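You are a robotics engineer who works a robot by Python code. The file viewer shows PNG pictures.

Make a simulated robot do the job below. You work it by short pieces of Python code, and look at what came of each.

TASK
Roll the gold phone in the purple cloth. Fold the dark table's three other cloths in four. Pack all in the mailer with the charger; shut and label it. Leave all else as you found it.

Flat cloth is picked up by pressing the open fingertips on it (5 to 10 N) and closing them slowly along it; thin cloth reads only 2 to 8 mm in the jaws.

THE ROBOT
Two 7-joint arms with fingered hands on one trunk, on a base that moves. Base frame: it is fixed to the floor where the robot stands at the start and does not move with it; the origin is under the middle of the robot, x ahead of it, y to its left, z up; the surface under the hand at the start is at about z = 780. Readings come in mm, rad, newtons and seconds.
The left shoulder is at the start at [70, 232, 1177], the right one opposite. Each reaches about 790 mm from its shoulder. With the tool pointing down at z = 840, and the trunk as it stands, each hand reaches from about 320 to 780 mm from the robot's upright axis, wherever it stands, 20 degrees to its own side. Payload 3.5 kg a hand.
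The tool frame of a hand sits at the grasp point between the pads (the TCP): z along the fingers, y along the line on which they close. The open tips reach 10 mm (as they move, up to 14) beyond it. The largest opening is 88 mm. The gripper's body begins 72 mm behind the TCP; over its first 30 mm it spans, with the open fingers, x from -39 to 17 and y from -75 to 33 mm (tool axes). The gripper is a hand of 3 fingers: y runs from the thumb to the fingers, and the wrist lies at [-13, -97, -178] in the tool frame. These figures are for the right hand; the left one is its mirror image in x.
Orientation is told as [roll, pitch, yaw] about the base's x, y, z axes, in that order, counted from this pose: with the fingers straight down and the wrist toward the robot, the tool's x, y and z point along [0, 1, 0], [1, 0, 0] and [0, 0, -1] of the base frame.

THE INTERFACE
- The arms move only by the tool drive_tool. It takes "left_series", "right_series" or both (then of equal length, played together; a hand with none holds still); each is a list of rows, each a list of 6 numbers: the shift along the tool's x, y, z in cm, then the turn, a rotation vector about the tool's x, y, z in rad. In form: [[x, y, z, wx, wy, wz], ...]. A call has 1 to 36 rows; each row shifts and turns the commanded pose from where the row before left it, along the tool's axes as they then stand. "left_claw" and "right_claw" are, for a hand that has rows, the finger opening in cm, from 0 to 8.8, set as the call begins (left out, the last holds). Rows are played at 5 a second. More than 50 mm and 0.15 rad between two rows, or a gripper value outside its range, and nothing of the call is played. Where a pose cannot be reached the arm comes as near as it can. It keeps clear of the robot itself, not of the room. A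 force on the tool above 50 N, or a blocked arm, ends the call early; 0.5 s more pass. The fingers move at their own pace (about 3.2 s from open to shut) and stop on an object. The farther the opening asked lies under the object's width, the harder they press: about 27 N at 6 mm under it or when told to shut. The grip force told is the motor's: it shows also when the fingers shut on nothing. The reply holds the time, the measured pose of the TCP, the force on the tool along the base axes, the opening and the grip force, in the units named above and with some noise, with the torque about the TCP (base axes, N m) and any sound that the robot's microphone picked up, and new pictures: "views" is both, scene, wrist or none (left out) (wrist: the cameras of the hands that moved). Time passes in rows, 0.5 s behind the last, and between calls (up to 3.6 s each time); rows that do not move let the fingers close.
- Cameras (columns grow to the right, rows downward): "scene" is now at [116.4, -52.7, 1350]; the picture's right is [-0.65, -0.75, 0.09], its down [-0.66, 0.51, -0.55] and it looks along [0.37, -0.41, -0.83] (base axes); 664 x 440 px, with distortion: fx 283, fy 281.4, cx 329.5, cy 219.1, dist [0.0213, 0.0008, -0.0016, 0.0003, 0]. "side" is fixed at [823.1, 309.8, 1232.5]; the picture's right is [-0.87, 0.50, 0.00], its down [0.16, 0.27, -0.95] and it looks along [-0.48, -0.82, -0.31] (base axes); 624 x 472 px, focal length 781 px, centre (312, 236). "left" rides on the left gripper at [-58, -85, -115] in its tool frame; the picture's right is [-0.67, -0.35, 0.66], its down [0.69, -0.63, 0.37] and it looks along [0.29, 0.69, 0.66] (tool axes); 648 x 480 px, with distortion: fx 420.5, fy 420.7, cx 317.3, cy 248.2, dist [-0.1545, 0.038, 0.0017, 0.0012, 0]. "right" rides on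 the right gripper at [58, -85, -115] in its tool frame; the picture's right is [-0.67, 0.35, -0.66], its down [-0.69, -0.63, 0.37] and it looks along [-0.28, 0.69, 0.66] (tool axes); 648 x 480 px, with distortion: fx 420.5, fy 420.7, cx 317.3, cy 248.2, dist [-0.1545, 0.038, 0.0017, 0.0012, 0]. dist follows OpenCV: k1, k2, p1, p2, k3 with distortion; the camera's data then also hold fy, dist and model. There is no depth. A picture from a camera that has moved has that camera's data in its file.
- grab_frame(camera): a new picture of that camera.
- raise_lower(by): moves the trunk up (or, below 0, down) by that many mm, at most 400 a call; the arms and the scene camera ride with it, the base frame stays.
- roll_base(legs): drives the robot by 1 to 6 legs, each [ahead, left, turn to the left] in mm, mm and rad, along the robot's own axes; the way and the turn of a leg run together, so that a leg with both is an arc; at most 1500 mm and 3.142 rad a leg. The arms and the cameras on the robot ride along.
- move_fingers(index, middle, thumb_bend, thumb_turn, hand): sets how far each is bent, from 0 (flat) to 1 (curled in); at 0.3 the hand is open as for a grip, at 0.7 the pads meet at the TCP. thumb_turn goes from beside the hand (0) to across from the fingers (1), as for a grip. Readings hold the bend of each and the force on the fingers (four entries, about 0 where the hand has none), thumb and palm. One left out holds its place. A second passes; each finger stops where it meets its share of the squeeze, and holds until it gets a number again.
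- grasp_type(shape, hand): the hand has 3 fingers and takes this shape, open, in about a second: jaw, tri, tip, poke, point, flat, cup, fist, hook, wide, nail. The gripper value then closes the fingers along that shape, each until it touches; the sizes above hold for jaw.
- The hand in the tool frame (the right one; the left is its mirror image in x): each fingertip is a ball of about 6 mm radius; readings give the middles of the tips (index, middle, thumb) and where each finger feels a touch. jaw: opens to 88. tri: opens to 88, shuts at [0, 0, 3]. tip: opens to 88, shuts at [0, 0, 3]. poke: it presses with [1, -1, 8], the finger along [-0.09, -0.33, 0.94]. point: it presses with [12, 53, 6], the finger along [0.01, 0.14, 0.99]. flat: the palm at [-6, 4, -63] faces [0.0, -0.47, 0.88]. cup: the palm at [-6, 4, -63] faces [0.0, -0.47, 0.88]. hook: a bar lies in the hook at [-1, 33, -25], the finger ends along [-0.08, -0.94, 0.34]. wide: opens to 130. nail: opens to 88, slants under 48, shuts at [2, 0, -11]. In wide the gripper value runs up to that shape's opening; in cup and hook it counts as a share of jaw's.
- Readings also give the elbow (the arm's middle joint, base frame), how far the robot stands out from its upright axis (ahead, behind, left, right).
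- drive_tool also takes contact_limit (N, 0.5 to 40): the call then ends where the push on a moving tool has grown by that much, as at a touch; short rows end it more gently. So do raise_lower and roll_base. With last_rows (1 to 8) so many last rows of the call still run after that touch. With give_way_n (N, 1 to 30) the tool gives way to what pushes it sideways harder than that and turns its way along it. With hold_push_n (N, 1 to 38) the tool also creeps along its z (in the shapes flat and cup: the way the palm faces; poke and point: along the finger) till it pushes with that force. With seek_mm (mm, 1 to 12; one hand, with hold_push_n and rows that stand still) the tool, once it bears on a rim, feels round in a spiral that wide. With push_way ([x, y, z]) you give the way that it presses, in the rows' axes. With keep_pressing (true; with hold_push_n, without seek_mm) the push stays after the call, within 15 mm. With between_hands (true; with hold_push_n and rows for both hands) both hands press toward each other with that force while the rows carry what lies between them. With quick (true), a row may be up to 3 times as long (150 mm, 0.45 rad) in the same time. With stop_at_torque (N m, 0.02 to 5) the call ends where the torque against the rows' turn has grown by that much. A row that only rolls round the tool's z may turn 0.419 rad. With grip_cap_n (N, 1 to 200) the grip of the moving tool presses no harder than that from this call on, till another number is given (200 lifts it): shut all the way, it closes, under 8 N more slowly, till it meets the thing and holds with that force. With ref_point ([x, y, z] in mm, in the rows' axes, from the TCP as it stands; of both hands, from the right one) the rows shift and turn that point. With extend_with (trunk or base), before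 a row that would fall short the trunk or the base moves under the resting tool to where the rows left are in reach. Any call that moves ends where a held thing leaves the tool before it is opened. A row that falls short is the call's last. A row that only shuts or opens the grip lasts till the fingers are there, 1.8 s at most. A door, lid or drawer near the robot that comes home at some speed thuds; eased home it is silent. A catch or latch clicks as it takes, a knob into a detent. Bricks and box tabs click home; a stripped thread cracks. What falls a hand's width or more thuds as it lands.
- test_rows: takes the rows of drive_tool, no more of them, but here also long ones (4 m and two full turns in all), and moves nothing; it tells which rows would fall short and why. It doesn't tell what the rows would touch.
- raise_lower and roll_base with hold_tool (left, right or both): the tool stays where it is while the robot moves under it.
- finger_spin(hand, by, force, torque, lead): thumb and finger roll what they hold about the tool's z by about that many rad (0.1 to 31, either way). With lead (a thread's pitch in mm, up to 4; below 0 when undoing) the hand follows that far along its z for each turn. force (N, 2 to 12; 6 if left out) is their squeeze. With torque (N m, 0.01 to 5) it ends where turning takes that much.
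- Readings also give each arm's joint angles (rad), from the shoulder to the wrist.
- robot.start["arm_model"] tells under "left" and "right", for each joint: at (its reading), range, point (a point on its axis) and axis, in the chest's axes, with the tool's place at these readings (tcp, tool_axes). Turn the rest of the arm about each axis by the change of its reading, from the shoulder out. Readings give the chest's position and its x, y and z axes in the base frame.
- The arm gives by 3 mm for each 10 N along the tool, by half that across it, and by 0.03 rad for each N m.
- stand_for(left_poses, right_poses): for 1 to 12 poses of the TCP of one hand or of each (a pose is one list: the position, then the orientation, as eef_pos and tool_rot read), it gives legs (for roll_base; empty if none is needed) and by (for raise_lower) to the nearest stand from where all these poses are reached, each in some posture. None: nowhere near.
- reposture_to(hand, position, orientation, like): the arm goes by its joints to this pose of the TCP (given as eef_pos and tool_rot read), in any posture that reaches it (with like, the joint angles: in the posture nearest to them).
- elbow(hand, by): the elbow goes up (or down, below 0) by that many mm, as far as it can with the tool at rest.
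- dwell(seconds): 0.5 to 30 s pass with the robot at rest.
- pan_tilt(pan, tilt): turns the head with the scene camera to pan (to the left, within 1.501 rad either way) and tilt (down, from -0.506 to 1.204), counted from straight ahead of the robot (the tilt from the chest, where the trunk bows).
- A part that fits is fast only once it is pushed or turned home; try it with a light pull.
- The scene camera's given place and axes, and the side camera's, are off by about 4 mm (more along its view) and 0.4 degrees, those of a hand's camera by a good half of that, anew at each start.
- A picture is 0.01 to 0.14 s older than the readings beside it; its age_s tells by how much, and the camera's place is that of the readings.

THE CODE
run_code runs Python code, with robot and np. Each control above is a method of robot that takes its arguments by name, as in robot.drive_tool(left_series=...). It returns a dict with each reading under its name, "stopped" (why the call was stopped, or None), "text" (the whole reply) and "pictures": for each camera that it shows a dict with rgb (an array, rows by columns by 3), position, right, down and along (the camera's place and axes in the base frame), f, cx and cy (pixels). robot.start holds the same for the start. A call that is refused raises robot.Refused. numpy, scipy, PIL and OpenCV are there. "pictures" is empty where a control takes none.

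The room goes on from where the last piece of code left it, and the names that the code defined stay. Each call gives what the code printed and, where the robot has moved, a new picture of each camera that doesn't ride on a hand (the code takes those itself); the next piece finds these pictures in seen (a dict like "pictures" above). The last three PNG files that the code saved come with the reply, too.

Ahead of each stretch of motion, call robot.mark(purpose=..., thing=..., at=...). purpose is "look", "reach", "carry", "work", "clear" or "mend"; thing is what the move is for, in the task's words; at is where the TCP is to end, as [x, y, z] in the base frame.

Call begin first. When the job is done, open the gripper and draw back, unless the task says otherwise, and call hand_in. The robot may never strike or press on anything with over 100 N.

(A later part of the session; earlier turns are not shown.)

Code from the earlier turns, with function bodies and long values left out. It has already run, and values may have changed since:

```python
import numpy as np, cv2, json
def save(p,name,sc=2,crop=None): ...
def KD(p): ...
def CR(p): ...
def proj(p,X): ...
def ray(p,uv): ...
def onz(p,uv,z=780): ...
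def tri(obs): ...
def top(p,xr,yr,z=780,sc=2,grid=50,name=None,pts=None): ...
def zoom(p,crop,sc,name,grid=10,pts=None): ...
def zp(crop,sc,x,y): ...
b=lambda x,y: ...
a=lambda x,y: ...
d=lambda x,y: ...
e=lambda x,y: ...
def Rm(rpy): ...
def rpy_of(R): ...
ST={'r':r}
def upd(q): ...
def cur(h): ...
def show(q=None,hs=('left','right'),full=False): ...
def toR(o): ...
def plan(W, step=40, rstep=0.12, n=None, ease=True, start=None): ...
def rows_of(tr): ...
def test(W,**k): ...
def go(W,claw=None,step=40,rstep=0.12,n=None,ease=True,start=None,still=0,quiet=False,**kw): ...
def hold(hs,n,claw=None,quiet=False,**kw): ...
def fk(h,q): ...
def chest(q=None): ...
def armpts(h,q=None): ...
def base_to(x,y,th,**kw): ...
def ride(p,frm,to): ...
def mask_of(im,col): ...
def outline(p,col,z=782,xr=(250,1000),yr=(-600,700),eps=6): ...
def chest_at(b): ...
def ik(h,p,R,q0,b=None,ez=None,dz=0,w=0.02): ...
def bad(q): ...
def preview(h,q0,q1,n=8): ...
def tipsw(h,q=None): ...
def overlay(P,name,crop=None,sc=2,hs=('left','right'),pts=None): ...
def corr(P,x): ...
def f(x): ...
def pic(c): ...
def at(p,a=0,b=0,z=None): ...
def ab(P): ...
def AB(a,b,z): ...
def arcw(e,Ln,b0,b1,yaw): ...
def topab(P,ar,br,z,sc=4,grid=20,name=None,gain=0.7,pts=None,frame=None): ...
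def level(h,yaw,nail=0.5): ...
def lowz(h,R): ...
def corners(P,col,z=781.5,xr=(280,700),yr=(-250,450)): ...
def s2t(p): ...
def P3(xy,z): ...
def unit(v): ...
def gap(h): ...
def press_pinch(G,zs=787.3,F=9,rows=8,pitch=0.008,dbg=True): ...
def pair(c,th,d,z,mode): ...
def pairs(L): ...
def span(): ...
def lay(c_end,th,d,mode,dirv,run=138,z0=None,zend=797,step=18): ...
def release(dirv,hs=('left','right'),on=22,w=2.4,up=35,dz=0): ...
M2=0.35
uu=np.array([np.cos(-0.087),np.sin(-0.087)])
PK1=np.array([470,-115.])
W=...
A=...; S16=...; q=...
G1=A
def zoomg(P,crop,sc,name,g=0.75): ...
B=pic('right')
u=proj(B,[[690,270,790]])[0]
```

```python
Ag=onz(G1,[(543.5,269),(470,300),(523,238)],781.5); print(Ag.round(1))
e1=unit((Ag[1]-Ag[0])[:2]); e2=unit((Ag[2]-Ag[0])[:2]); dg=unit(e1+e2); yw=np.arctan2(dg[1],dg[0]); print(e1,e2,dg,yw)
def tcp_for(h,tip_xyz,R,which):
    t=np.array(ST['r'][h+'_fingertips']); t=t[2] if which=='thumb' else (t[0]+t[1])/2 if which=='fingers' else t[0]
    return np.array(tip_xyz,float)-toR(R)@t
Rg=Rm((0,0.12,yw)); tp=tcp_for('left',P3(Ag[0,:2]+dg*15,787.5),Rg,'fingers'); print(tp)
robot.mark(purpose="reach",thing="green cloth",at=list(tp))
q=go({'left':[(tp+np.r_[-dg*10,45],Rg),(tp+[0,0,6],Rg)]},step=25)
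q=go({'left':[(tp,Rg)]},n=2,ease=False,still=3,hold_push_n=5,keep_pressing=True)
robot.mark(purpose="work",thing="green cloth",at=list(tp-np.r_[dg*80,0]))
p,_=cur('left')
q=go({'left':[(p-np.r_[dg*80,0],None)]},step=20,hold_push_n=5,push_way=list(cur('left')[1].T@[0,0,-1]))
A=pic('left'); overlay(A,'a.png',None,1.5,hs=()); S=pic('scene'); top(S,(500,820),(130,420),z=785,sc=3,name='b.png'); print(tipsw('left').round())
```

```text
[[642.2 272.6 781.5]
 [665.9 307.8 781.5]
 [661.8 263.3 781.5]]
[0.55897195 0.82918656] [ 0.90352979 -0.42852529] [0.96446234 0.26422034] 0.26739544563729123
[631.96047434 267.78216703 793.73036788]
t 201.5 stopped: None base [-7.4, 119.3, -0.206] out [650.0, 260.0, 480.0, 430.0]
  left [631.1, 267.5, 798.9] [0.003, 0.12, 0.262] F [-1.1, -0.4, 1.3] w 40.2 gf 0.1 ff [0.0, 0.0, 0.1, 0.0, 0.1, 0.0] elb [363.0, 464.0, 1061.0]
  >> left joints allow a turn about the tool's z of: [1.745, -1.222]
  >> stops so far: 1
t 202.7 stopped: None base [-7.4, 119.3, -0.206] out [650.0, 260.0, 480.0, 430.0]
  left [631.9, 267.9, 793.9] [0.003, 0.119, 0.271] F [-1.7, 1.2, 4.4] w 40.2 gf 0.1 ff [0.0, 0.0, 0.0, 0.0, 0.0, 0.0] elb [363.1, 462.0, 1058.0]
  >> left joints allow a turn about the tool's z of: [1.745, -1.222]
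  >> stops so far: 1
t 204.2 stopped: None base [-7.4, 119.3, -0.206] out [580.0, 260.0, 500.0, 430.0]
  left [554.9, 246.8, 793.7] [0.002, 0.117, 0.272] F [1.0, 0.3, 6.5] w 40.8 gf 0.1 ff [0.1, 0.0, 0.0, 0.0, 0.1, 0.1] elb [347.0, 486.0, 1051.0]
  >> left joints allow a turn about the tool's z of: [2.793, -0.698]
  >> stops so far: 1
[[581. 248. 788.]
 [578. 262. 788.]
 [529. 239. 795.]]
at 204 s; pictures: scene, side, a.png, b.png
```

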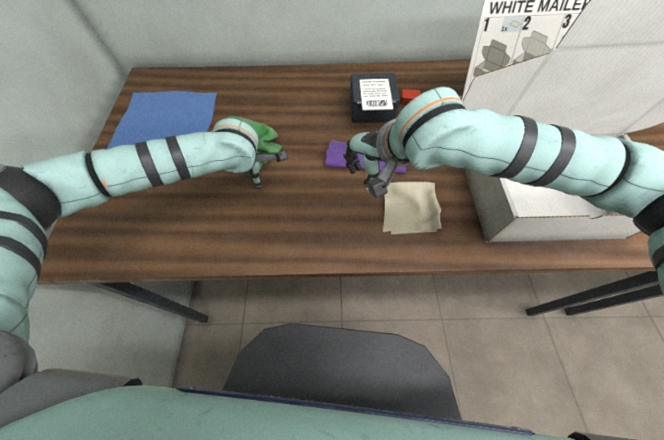

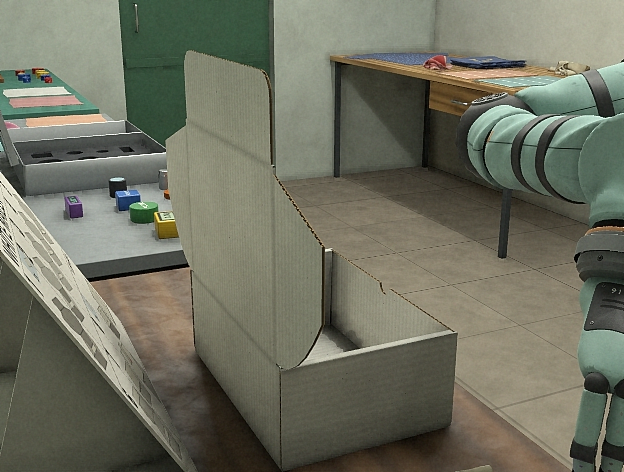

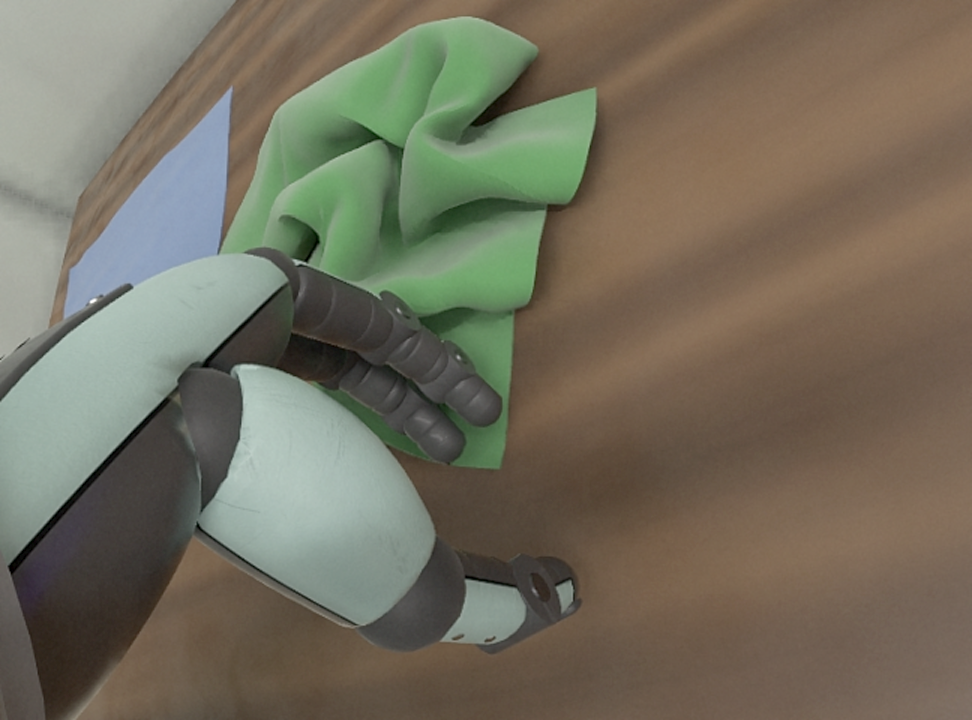

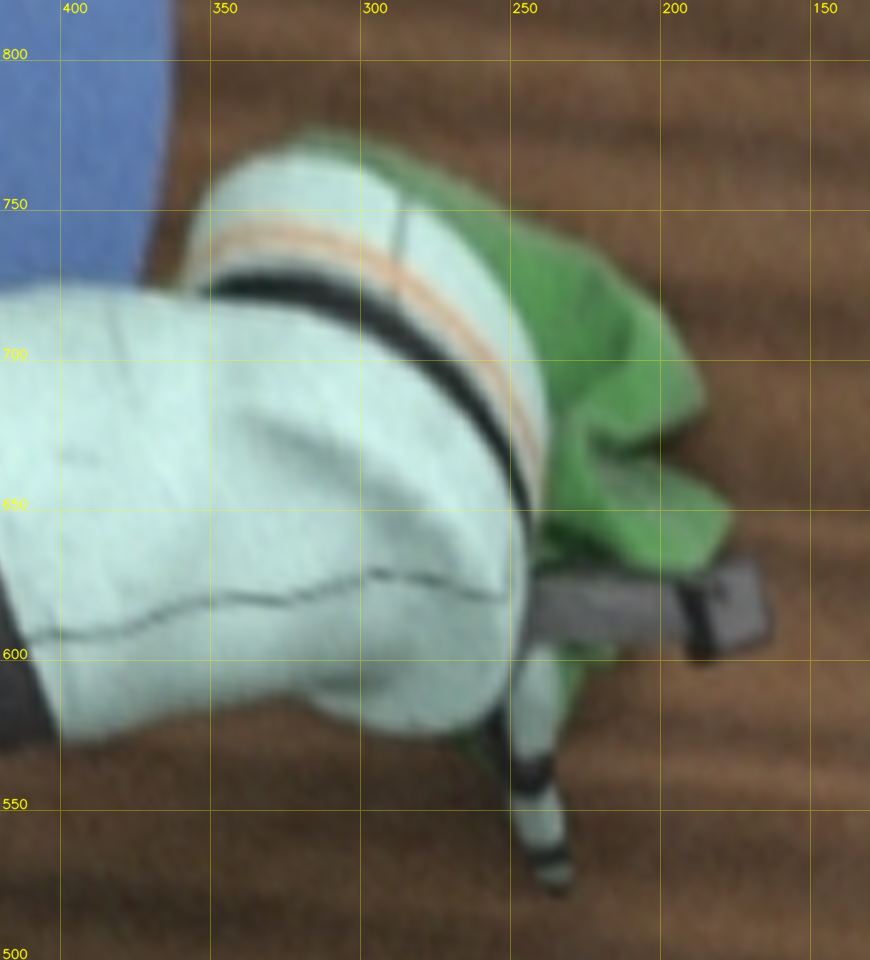

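```python
Ag=onz(A,np.array([(500,468),(390,445),(512,315)])/1.5,781.5); print(Ag.round(1))
e1=unit((Ag[1]-Ag[0])[:2]); e2=unit((Ag[2]-Ag[0])[:2]); dg=unit(e1+e2); yw=np.arctan2(dg[1],dg[0]); print(dg,yw)
pg=Ag[0,:2]+dg*34
robot.mark(purpose="reach",thing="green cloth",at=list(P3(pg,790)))
p,_=cur('left')
q=go({'left':[(p+[3,0,14],None),(P3(pg,808),(0,0.008,yw))]},step=15,claw={'left':3.6})
A0=pic('left'); overlay(A0,'b.png',None,1.2)
robot.mark(purpose="work",thing="green cloth",at=list(P3(pg,790)))
ok=press_pinch({'left':(pg,yw)})
A=pic('left'); overlay(A,'a.png',None,1.2,hs=())
```

```text
[[565.3 252.1 781.5]
 [590.2 289.  781.5]
 [606.2 234.5 781.5]]
[0.95942512 0.28196353] 0.28584006861412337
t 205.6 stopped: None base [-7.4, 119.3, -0.206] out [610.0, 260.0, 500.0, 430.0]
  left [597.6, 261.5, 806.7] [-0.002, 0.012, 0.286] F [-0.3, 0.6, 0.5] w 36.8 gf 0.1 ff [0.0, 0.0, 0.1, 0.1, 0.0, 0.0] elb [351.0, 484.0, 1055.0]
  >> left joints allow a turn about the tool's z of: [0.873, -0.873]
  >> stops so far: 1
t 207.6 stopped: None base [-7.4, 119.3, -0.206] out [610.0, 260.0, 490.0, 430.0]
  left [598.4, 262.1, 791.0] [-0.002, 0.002, 0.29] F [-1.4, 1.7, 9.4] w 35.6 gf 0.0 ff [0.0, 0.0, 0.1, 0.0, 0.0, 0.1] elb [349.0, 480.0, 1046.0]
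     tips [[-5.3, 23.5, 3.9], [8.9, 24.0, 3.4], [0.0, -24.5, 2.3]] q [0.97, 0.915, -1.121, 1.614, 0.962, -1.513, 2.0]
  >> left joints allow a turn about the tool's z of: [0.873, -1.047]
  >> stops so far: 1
t 211.2 stopped: None base [-7.4, 119.3, -0.206] out [600.0, 260.0, 490.0, 430.0]
  left [597.7, 261.4, 790.4] [-0.002, 0.011, 0.288] F [-1.8, -0.7, 9.1] w 0.0 gf 27.4 ff [0.0, 0.1, 0.0, 0.0, 0.9, 0.1] elb [349.0, 479.0, 1046.0]
     tips [[-6.7, 1.9, 3.3], [9.0, -2.8, 2.2], [0.4, -8.3, 2.6]] q [0.97, 0.915, -1.119, 1.611, 0.97, -1.51, 1.993]
  >> left joints allow a turn about the tool's z of: [0.873, -1.047]
  >> stops so far: 1
gaps {'left': 7.9}
at 211 s; pictures: scene, side, b.png, a.png
```

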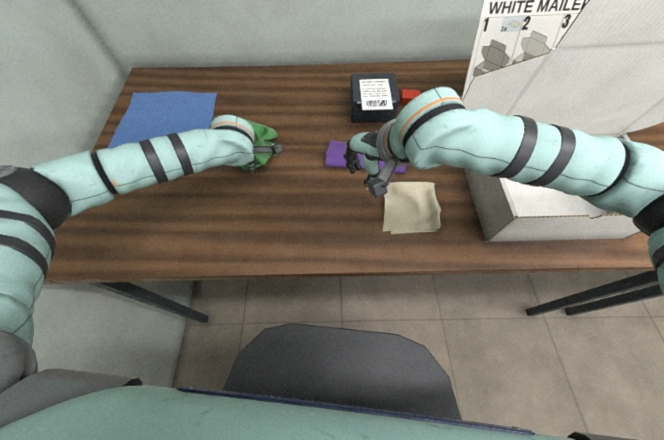

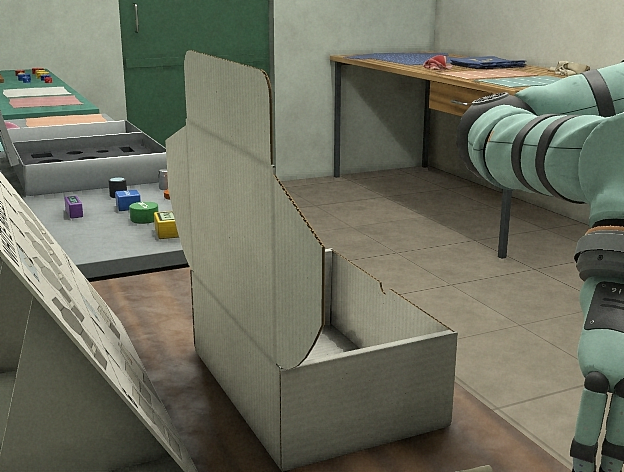

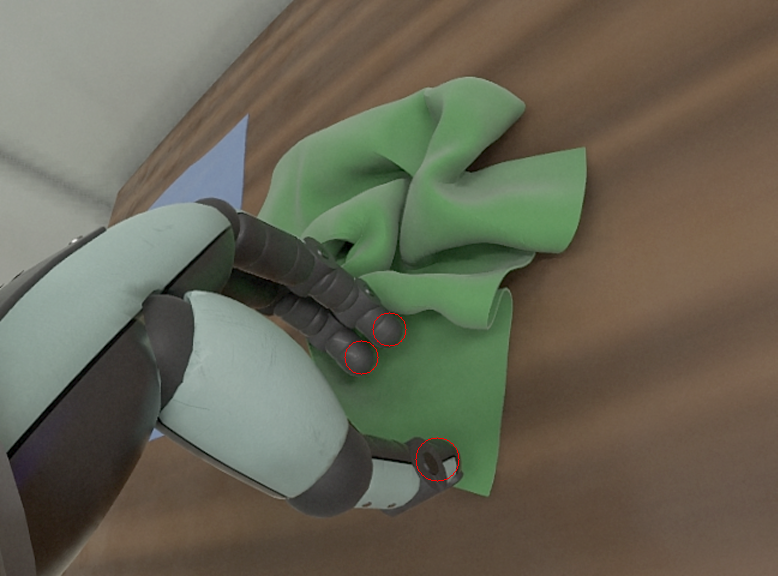

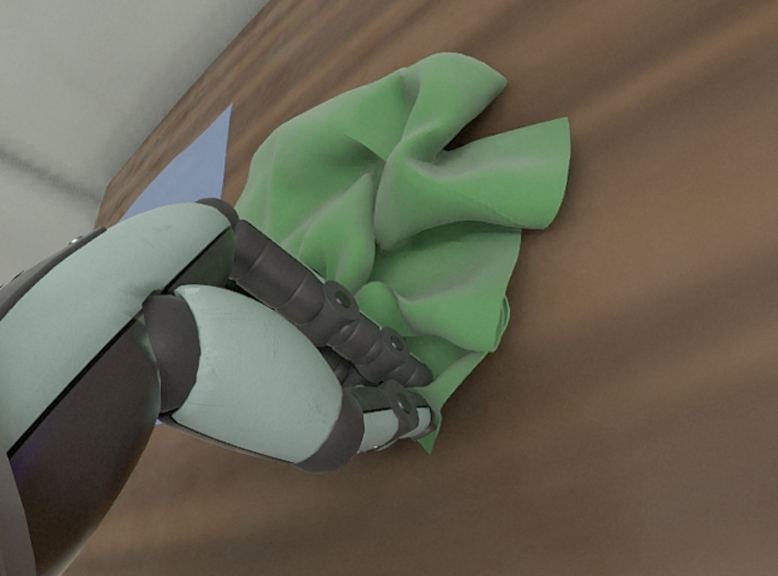

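```python
robot.mark(purpose="work",thing="green cloth",at=[520,240,1115])
W={'left':[((610,262,900),None),((570,250,1050),(0,0,0.1)),((520,240,1115),(0,0,0))],
   'right':[((430,25,930),None),((440,45,935),(0,0,0.9)),((450,70,940),(0,0,1.2))]}
q=test(W,step=35)
if 'every row' in q['text']:
    q=go(W,step=35,still=3); print(gap('left'))
    A=pic('left');B=pic('right'); S=pic('scene'); overlay(A,'a.png',None,1.2,hs=()); overlay(B,'b.png',None,1.5,hs=()); zoomg(S,(170,0,350,260),4,'c.png')
```

```text
13 rows: every row is in reach
left fingertips at the last pose, as now bent (base frame): [[521.0, 234.0, 1108.0], [517.0, 249.0, 1108.0], [511.0, 240.0, 1108.0]]
right fingertips at the last pose, as now bent (base frame): [[452.0, 89.0, 937.0], [465.0, 84.0, 937.0], [444.0, 53.0, 938.0]]
t 214.5 stopped: None base [-7.4, 119.3, -0.206] out [530.0, 260.0, 530.0, 380.0]
  left [519.2, 240.0, 1110.9] [0.002, -0.003, -0.002] F [0.5, 0.8, 0.4] w 0.0 gf 27.4 ff [0.1, 0.0, 0.0, 0.0, 0.0, 0.1] elb [343.0, 521.0, 1221.0]
  right [450.4, 70.5, 940.0] [-0.002, 0.0, 1.199] F [-0.5, -1.0, -0.1] w 25.2 gf 0.1 ff [0.1, 0.0, 0.0, 0.0, 0.1, 0.0] elb [266.0, -262.0, 1080.0]
  >> left joints allow a turn about the tool's z of: [1.92, -1.571]
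  >> right joints allow a turn about the tool's z of: [1.92, -1.745]
  >> stops so far: 1
6.8
at 215 s; pictures: scene, side, a.png, b.png, c.png
```

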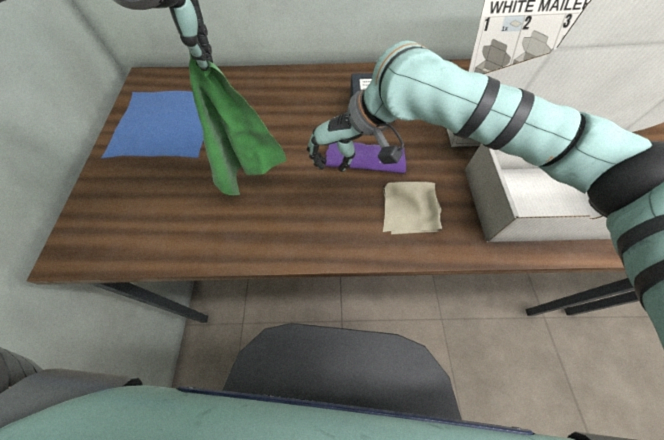

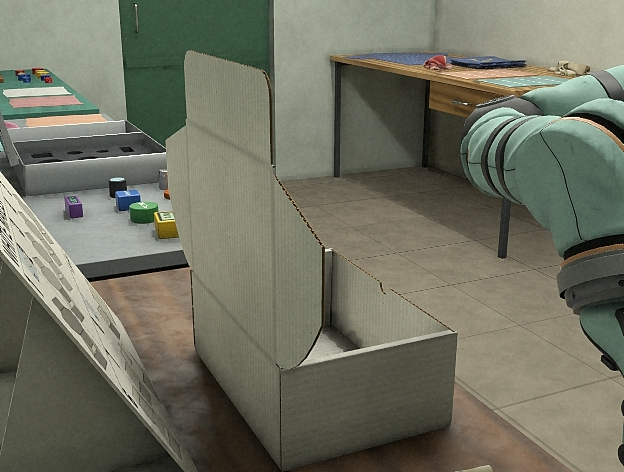

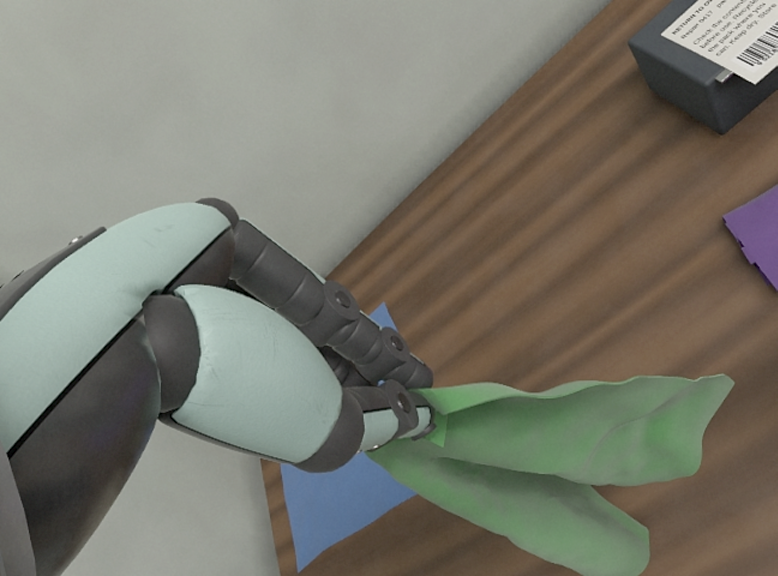

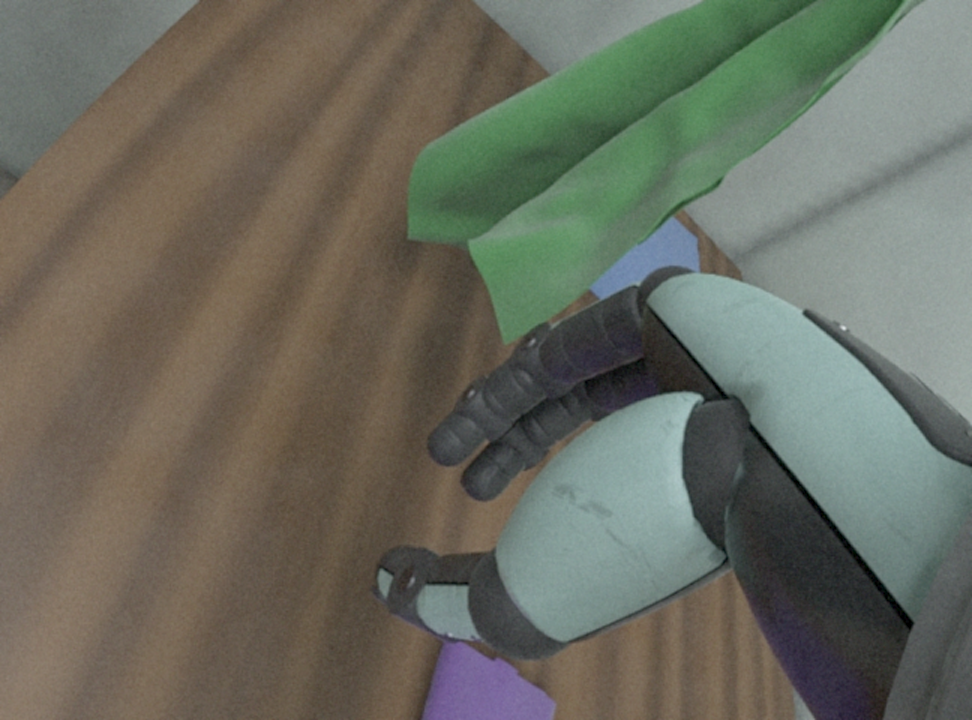

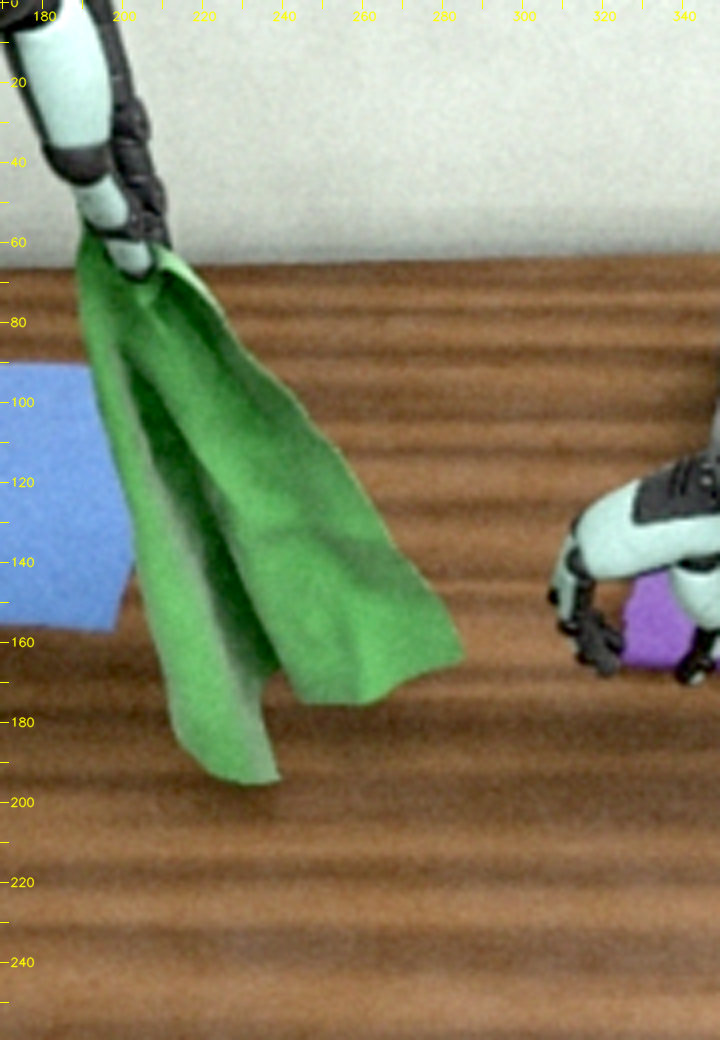

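```python
HA,HB,HS=A,B,S
print('B',tri([(A,(734/1.2,381/1.2)),(B,(507/1.5,345/1.5))]),tri([(A,(734/1.2,381/1.2)),(B,(507/1.5,345/1.5)),(S,(285,164))]))
print('next',tri([(A,(697/1.2,474/1.2)),(B,(469/1.5,241/1.5)),(S,(260,175))]))
print('low',tri([(B,(408/1.5,239/1.5)),(S,(239,194.5))]))
zoomg(A,(480,280,648,440),6,'a.png'); zoomg(B,(260,0,620,260),3,'b.png')
```

```text
B (array([509.2, 158.9, 904.9]), [8.9, 8.9]) (array([507.3, 158.7, 897.2]), [12.5, 8.2, 10.2])
next (array([484.8, 208.3, 892.6]), [8.9, 5.9, 6.8])
low (array([487.5, 269.8, 822.2]), [3.5, 3.5])
at 215 s; pictures: a.png, b.png
```

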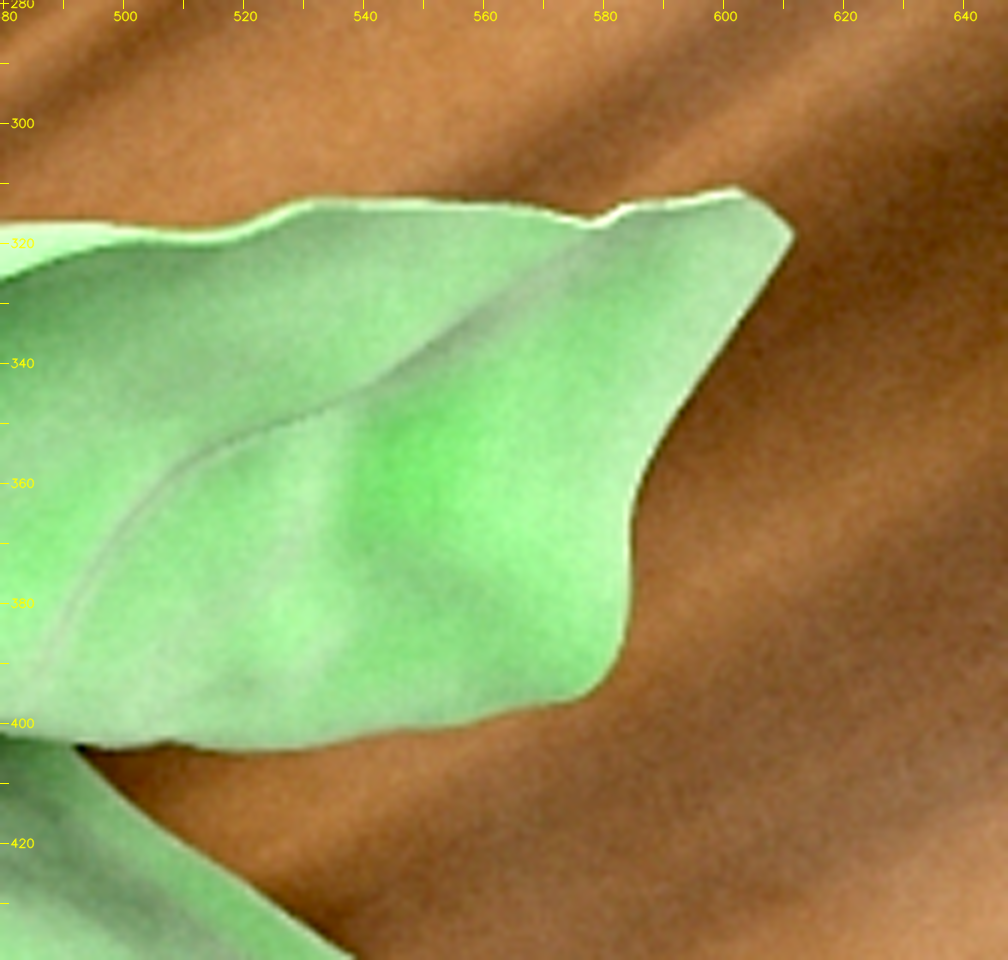

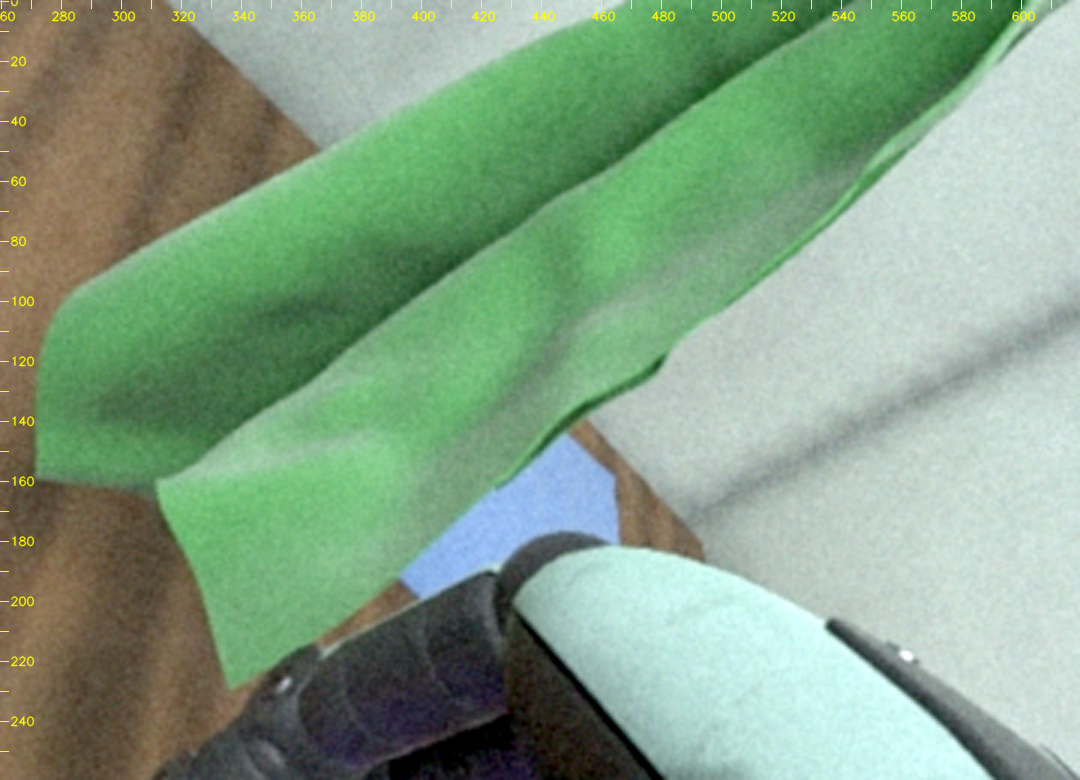

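```python
A=pic('left');B=pic('right'); S=pic('scene')
zoomg(A,(460,260,648,480),4.5,'a.png'); zoomg(B,(260,0,620,260),3,'b.png'); zoomg(S,(170,40,350,220),5,'c.png')
```

```text
at 217 s; pictures: a.png, b.png, c.png
```

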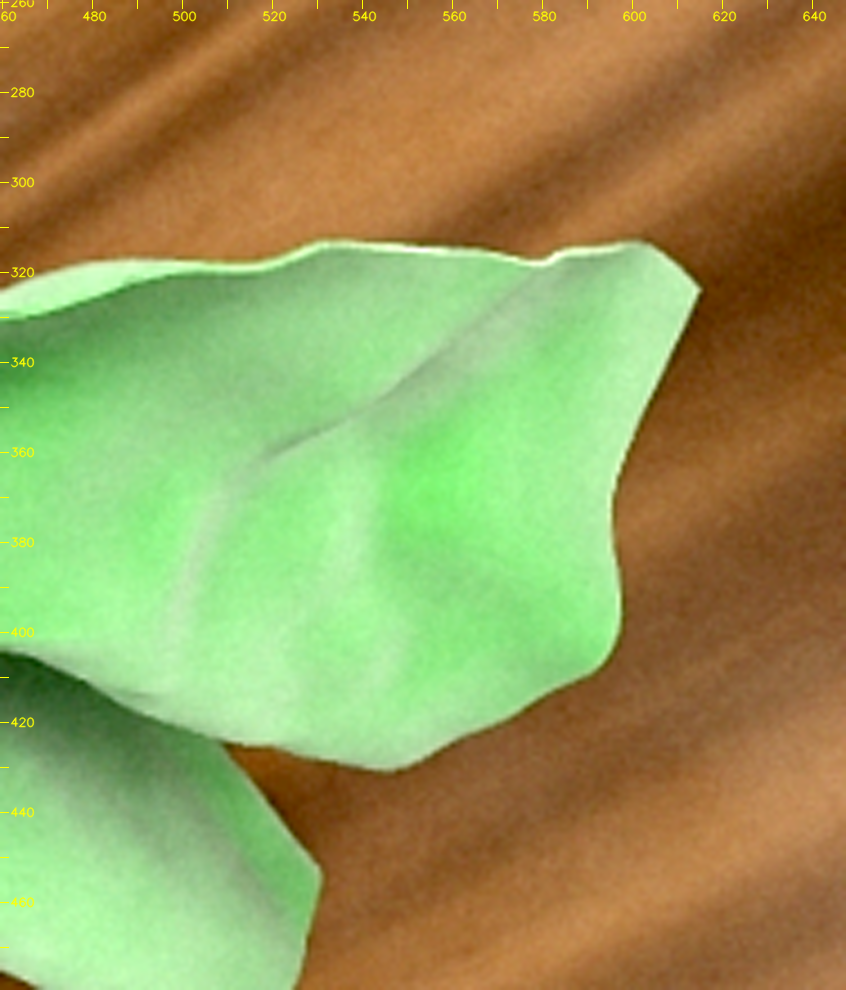

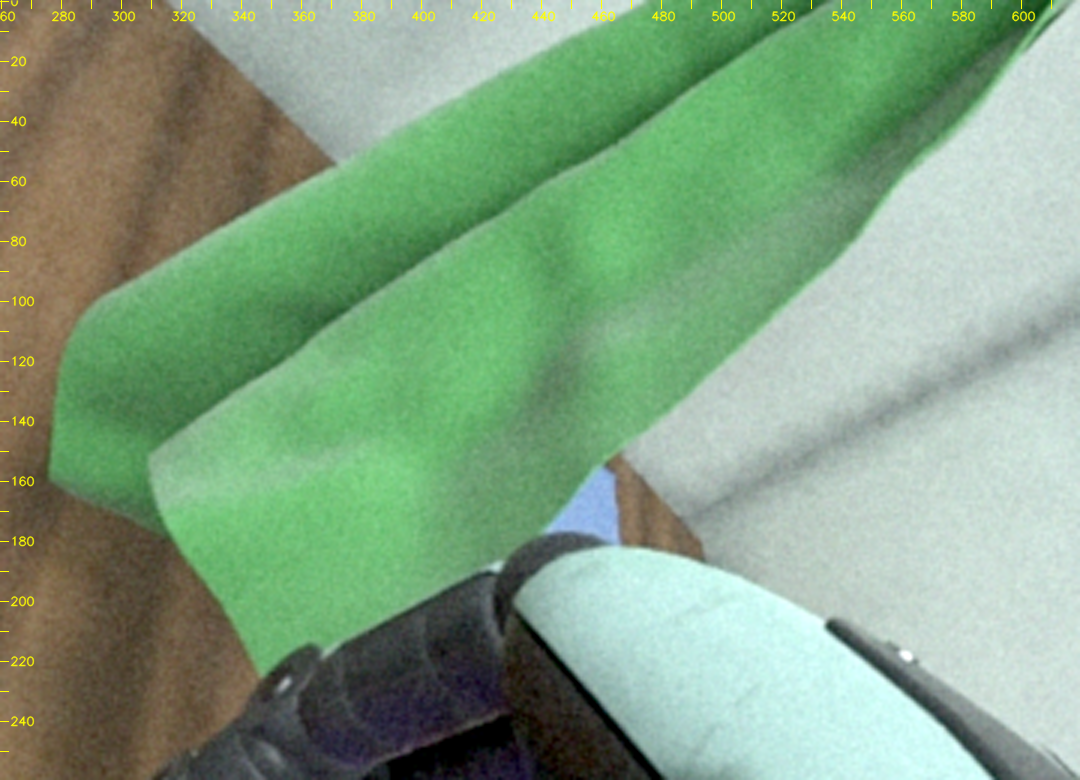

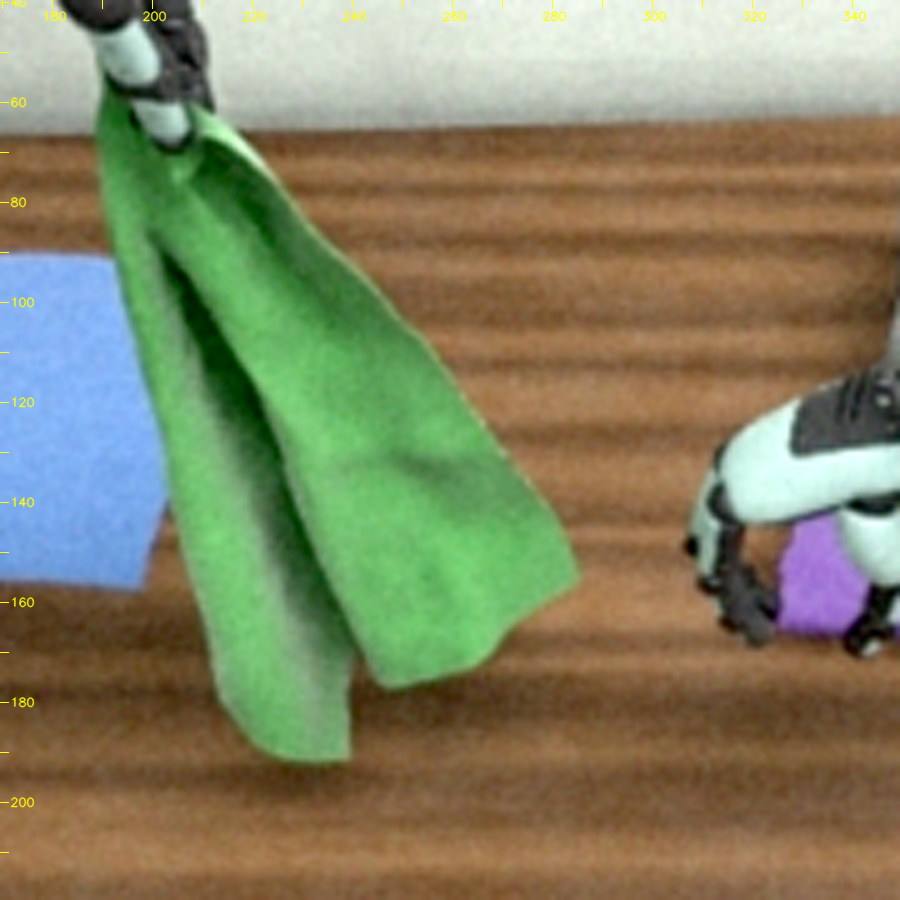

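```python
def scal(S):
    # scene camera: shift that reproduces the measured table offsets
    Q=dict(S); Q['position']=S['position']+np.array([3.,3.5,0]); return Q
S_=scal(S)
print('B',tri([(A,(615,323.5)),(S_,(285.3,155))]))
print('m1',tri([(A,(596,405)),(S_,(266,172))]))
print('m2',tri([(A,(546,430)),(S_,(247,177)),(B,(309.5,151))]))
print('low',tri([(A,(531,454)),(S_,(239.3,191.7)),(B,(276,160))]))
print('thumb check',proj(S_,tipsw('left')),proj(S_,tipsw('right')))
# B from the scene ray + the right camera's two edge lines
for d in np.arange(560,680,15):
    X=S_['position']+ray(S_,[(285.3,155)])[0]*d; print(X.round(),proj(B,X).round(),proj(A,X).round())
```

```text
B (array([512.4, 156.4, 906.4]), [0.6, 0.6])
m1 (array([482.3, 199.4, 895.9]), [1.8, 1.8])
m2 (array([490.6, 241.1, 877.1]), [0.7, 1.3, 0.7])
low (array([492.5, 272. , 824.7]), [1.8, 1.0, 1.4])
thumb check [[205.08287177  56.19905033]
 [193.35699216  58.61931003]
 [199.76709944  59.98285082]] [[321.31043596 165.76298892]
 [323.6424289  159.90505955]
 [342.42786903 167.02339898]]
[495. 155. 926.] [[358. 221.]] [[634. 336.]]
[505. 156. 915.] [[356. 234.]] [[622. 329.]]
[515. 157. 904.] [[354. 246.]] [[612. 324.]]
[525. 159. 892.] [[353. 258.]] [[602. 318.]]
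[535. 160. 881.] [[351. 268.]] [[593. 314.]]
[544. 161. 870.] [[350. 277.]] [[585. 309.]]
[554. 162. 859.] [[349. 285.]] [[577. 305.]]
[564. 164. 848.] [[348. 293.]] [[571. 301.]]
at 217 s; pictures: none, as the robot has not moved
```

```python
Rb=Rm((0.95,0,0.61)); pb=np.array([505,171,916.])
robot.mark(purpose="reach",thing="green cloth",at=list(pb))
W={'right':[(pb-Rb[:,2]*75,Rb),(pb,Rb)]}
q=test(W,step=22)
if 'every row' in q['text']:
    q=go(W,step=22,claw={'right':5.2})
    A=pic('left');B=pic('right'); overlay(A,'a.png',None,1.5); overlay(B,'b.png',None,1.5)
```

```text
16 rows: every row is in reach
right fingertips at the last pose, as now bent (base frame): [[517.0, 186.0, 918.0], [521.0, 180.0, 907.0], [489.0, 162.0, 915.0]]
t 221.0 stopped: None base [-7.4, 119.3, -0.206] out [600.0, 260.0, 530.0, 310.0]
  right [505.4, 171.8, 915.2] [0.951, 0.003, 0.609] F [1.8, -0.5, 0.3] w 50.4 gf 0.0 ff [0.1, 0.0, 0.0, 0.0, 0.0, 0.1] elb [272.0, -171.0, 1020.0]
  >> right joints allow a turn about the tool's z of: [1.571, -0.524]
  >> stops so far: 1
at 221 s; pictures: scene, side, a.png, b.png
```

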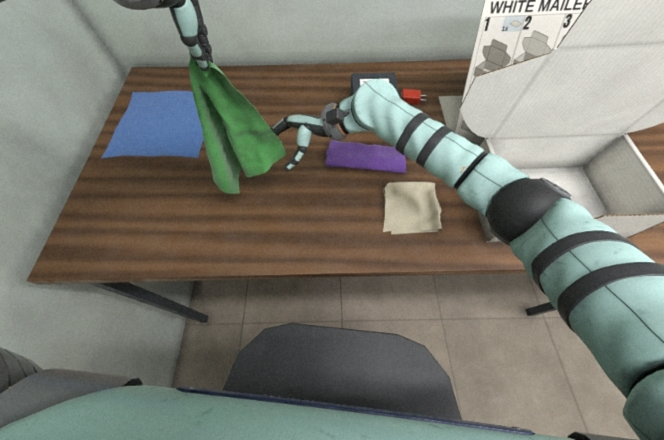

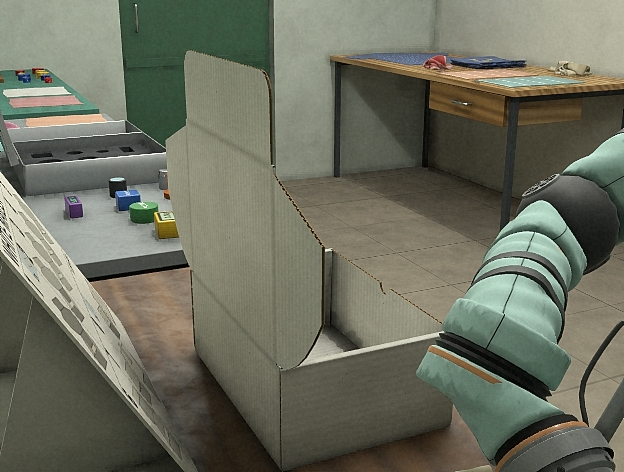

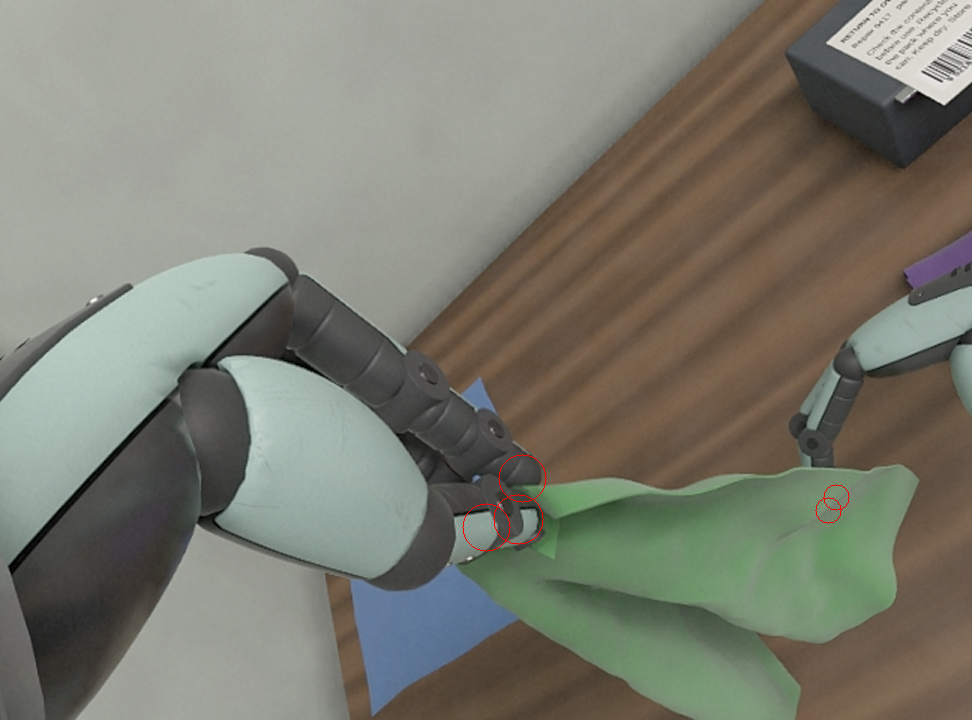

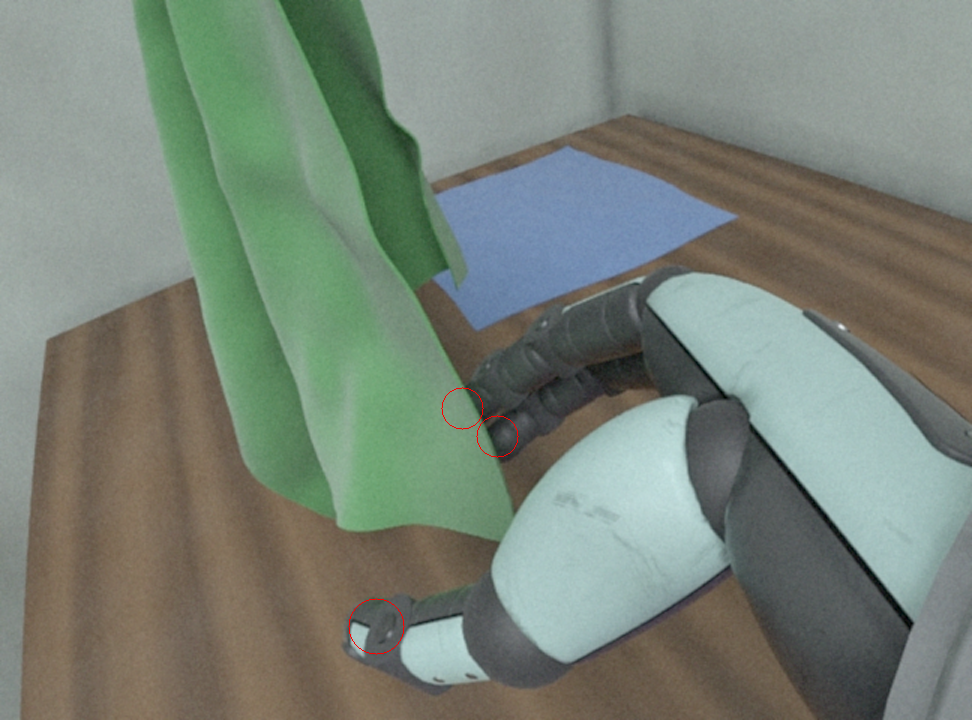

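```python
robot.mark(purpose="work",thing="green cloth",at=[505,174,926])
q=go({'right':[((505,174,926),None)]},n=3,claw={'right':0},still=7); show(q,('right',),True); print(gap('right'))
A=pic('left');B=pic('right'); overlay(A,'a.png',None,1.2,hs=()); overlay(B,'b.png',None,1.5,hs=())
```

```text
t 223.5 stopped: None base [-7.4, 119.3, -0.206] out [600.0, 260.0, 530.0, 310.0]
  right [505.4, 173.5, 926.4] [0.951, 0.003, 0.609] F [-0.2, -0.9, -0.7] w 0.0 gf 14.1 ff [0.0, 0.0, 0.0, 0.0, 0.0, 0.0] elb [275.0, -172.0, 1025.0]
  >> right joints allow a turn about the tool's z of: [1.571, -0.698]
  >> stops so far: 1
t 223.5 stopped: None base [-7.4, 119.3, -0.206] out [600.0, 260.0, 530.0, 310.0]
  right [505.4, 173.5, 926.4] [0.951, 0.003, 0.609] F [-0.2, -0.9, -0.7] w 0.0 gf 14.1 ff [0.0, 0.0, 0.0, 0.0, 0.0, 0.0] elb [275.0, -172.0, 1025.0]
     tips [[6.2, 0.2, 3.2], [-9.3, -1.0, 4.0], [0.5, -9.6, 3.3]] q [1.19, 0.251, -0.894, 1.087, 2.11, -1.035, 0.394]
  >> right joints allow a turn about the tool's z of: [1.571, -0.698]
  >> stops so far: 1
9.2
at 224 s; pictures: scene, side, a.png, b.png
```

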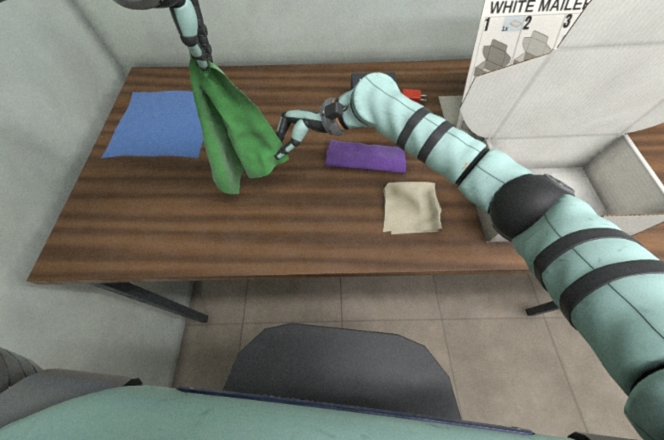

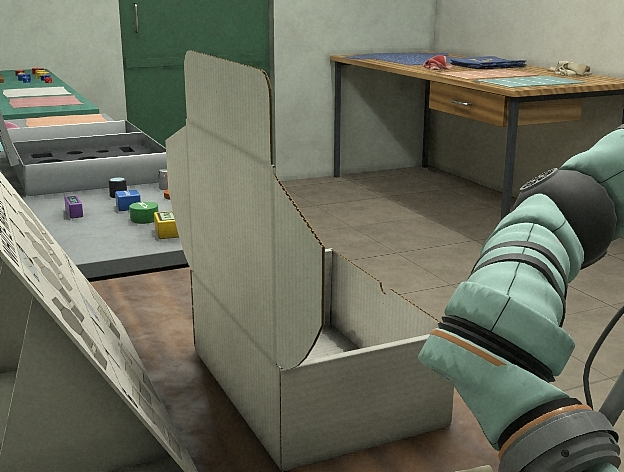

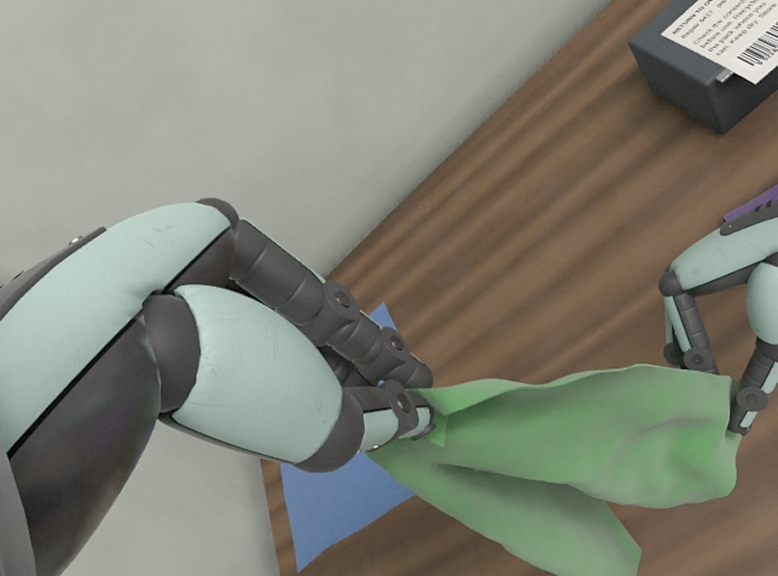

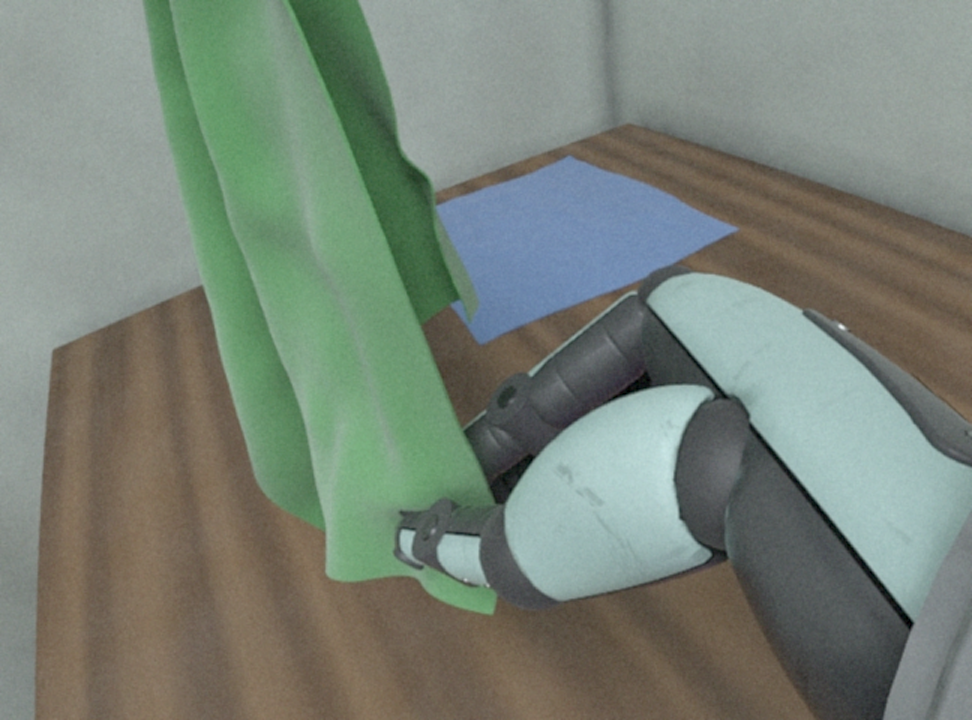

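```python
print(np.linalg.norm(tipsw('left').mean(0)-tipsw('right').mean(0)))
robot.mark(purpose="work",thing="green cloth",at=[596,213,1040])
W={'left':[((560,285,1085),(0,0,-0.45)),((606,309,1042),(0,0,-0.85))],'right':[((545,135,985),(0.55,0,0.25)),((586,117,1042),(0.15,0,-0.1))]}
q=test(W,step=25)
if 'every row' in q['text']:
    q=go(W,step=25,still=2); print(gap('left'),gap('right'),np.linalg.norm(tipsw('left').mean(0)-tipsw('right').mean(0)))
    A=pic('left');B=pic('right'); overlay(A,'a.png',None,1.2,hs=()); overlay(B,'b.png',None,1.2,hs=()); zoomg(pic('scene'),(140,20,380,200),4,'c.png')
```

```text
196.77043092144424
11 rows: every row is in reach
left fingertips at the last pose, as now bent (base frame): [[602.0, 304.0, 1039.0], [610.0, 317.0, 1039.0], [600.0, 315.0, 1039.0]]
right fingertips at the last pose, as now bent (base frame): [[585.0, 123.0, 1041.0], [582.0, 109.0, 1039.0], [578.0, 118.0, 1039.0]]
t 226.9 stopped: None base [-7.4, 119.3, -0.206] out [620.0, 260.0, 560.0, 300.0]
  left [605.5, 308.0, 1042.0] [0.002, 0.0, -0.853] F [0.1, -3.0, 1.7] w 0.0 gf 27.0 ff [0.0, 0.0, 0.0, 0.0, 0.0, 0.0] elb [325.0, 547.0, 1132.0]
  right [585.3, 117.3, 1042.3] [0.152, -0.005, -0.094] F [0.4, 2.3, -0.4] w 0.0 gf 27.2 ff [0.1, 0.0, 0.0, 0.0, 0.0, 0.0] elb [311.0, -146.0, 1218.0]
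  >> left joints allow a turn about the tool's z of: [1.222, -1.92]
  >> right joints allow a turn about the tool's z of: [0.698, -1.571]
  >> stops so far: 1
7.4 5.2 195.74169210343396
at 228 s; pictures: scene, side, a.png, b.png, c.png
```

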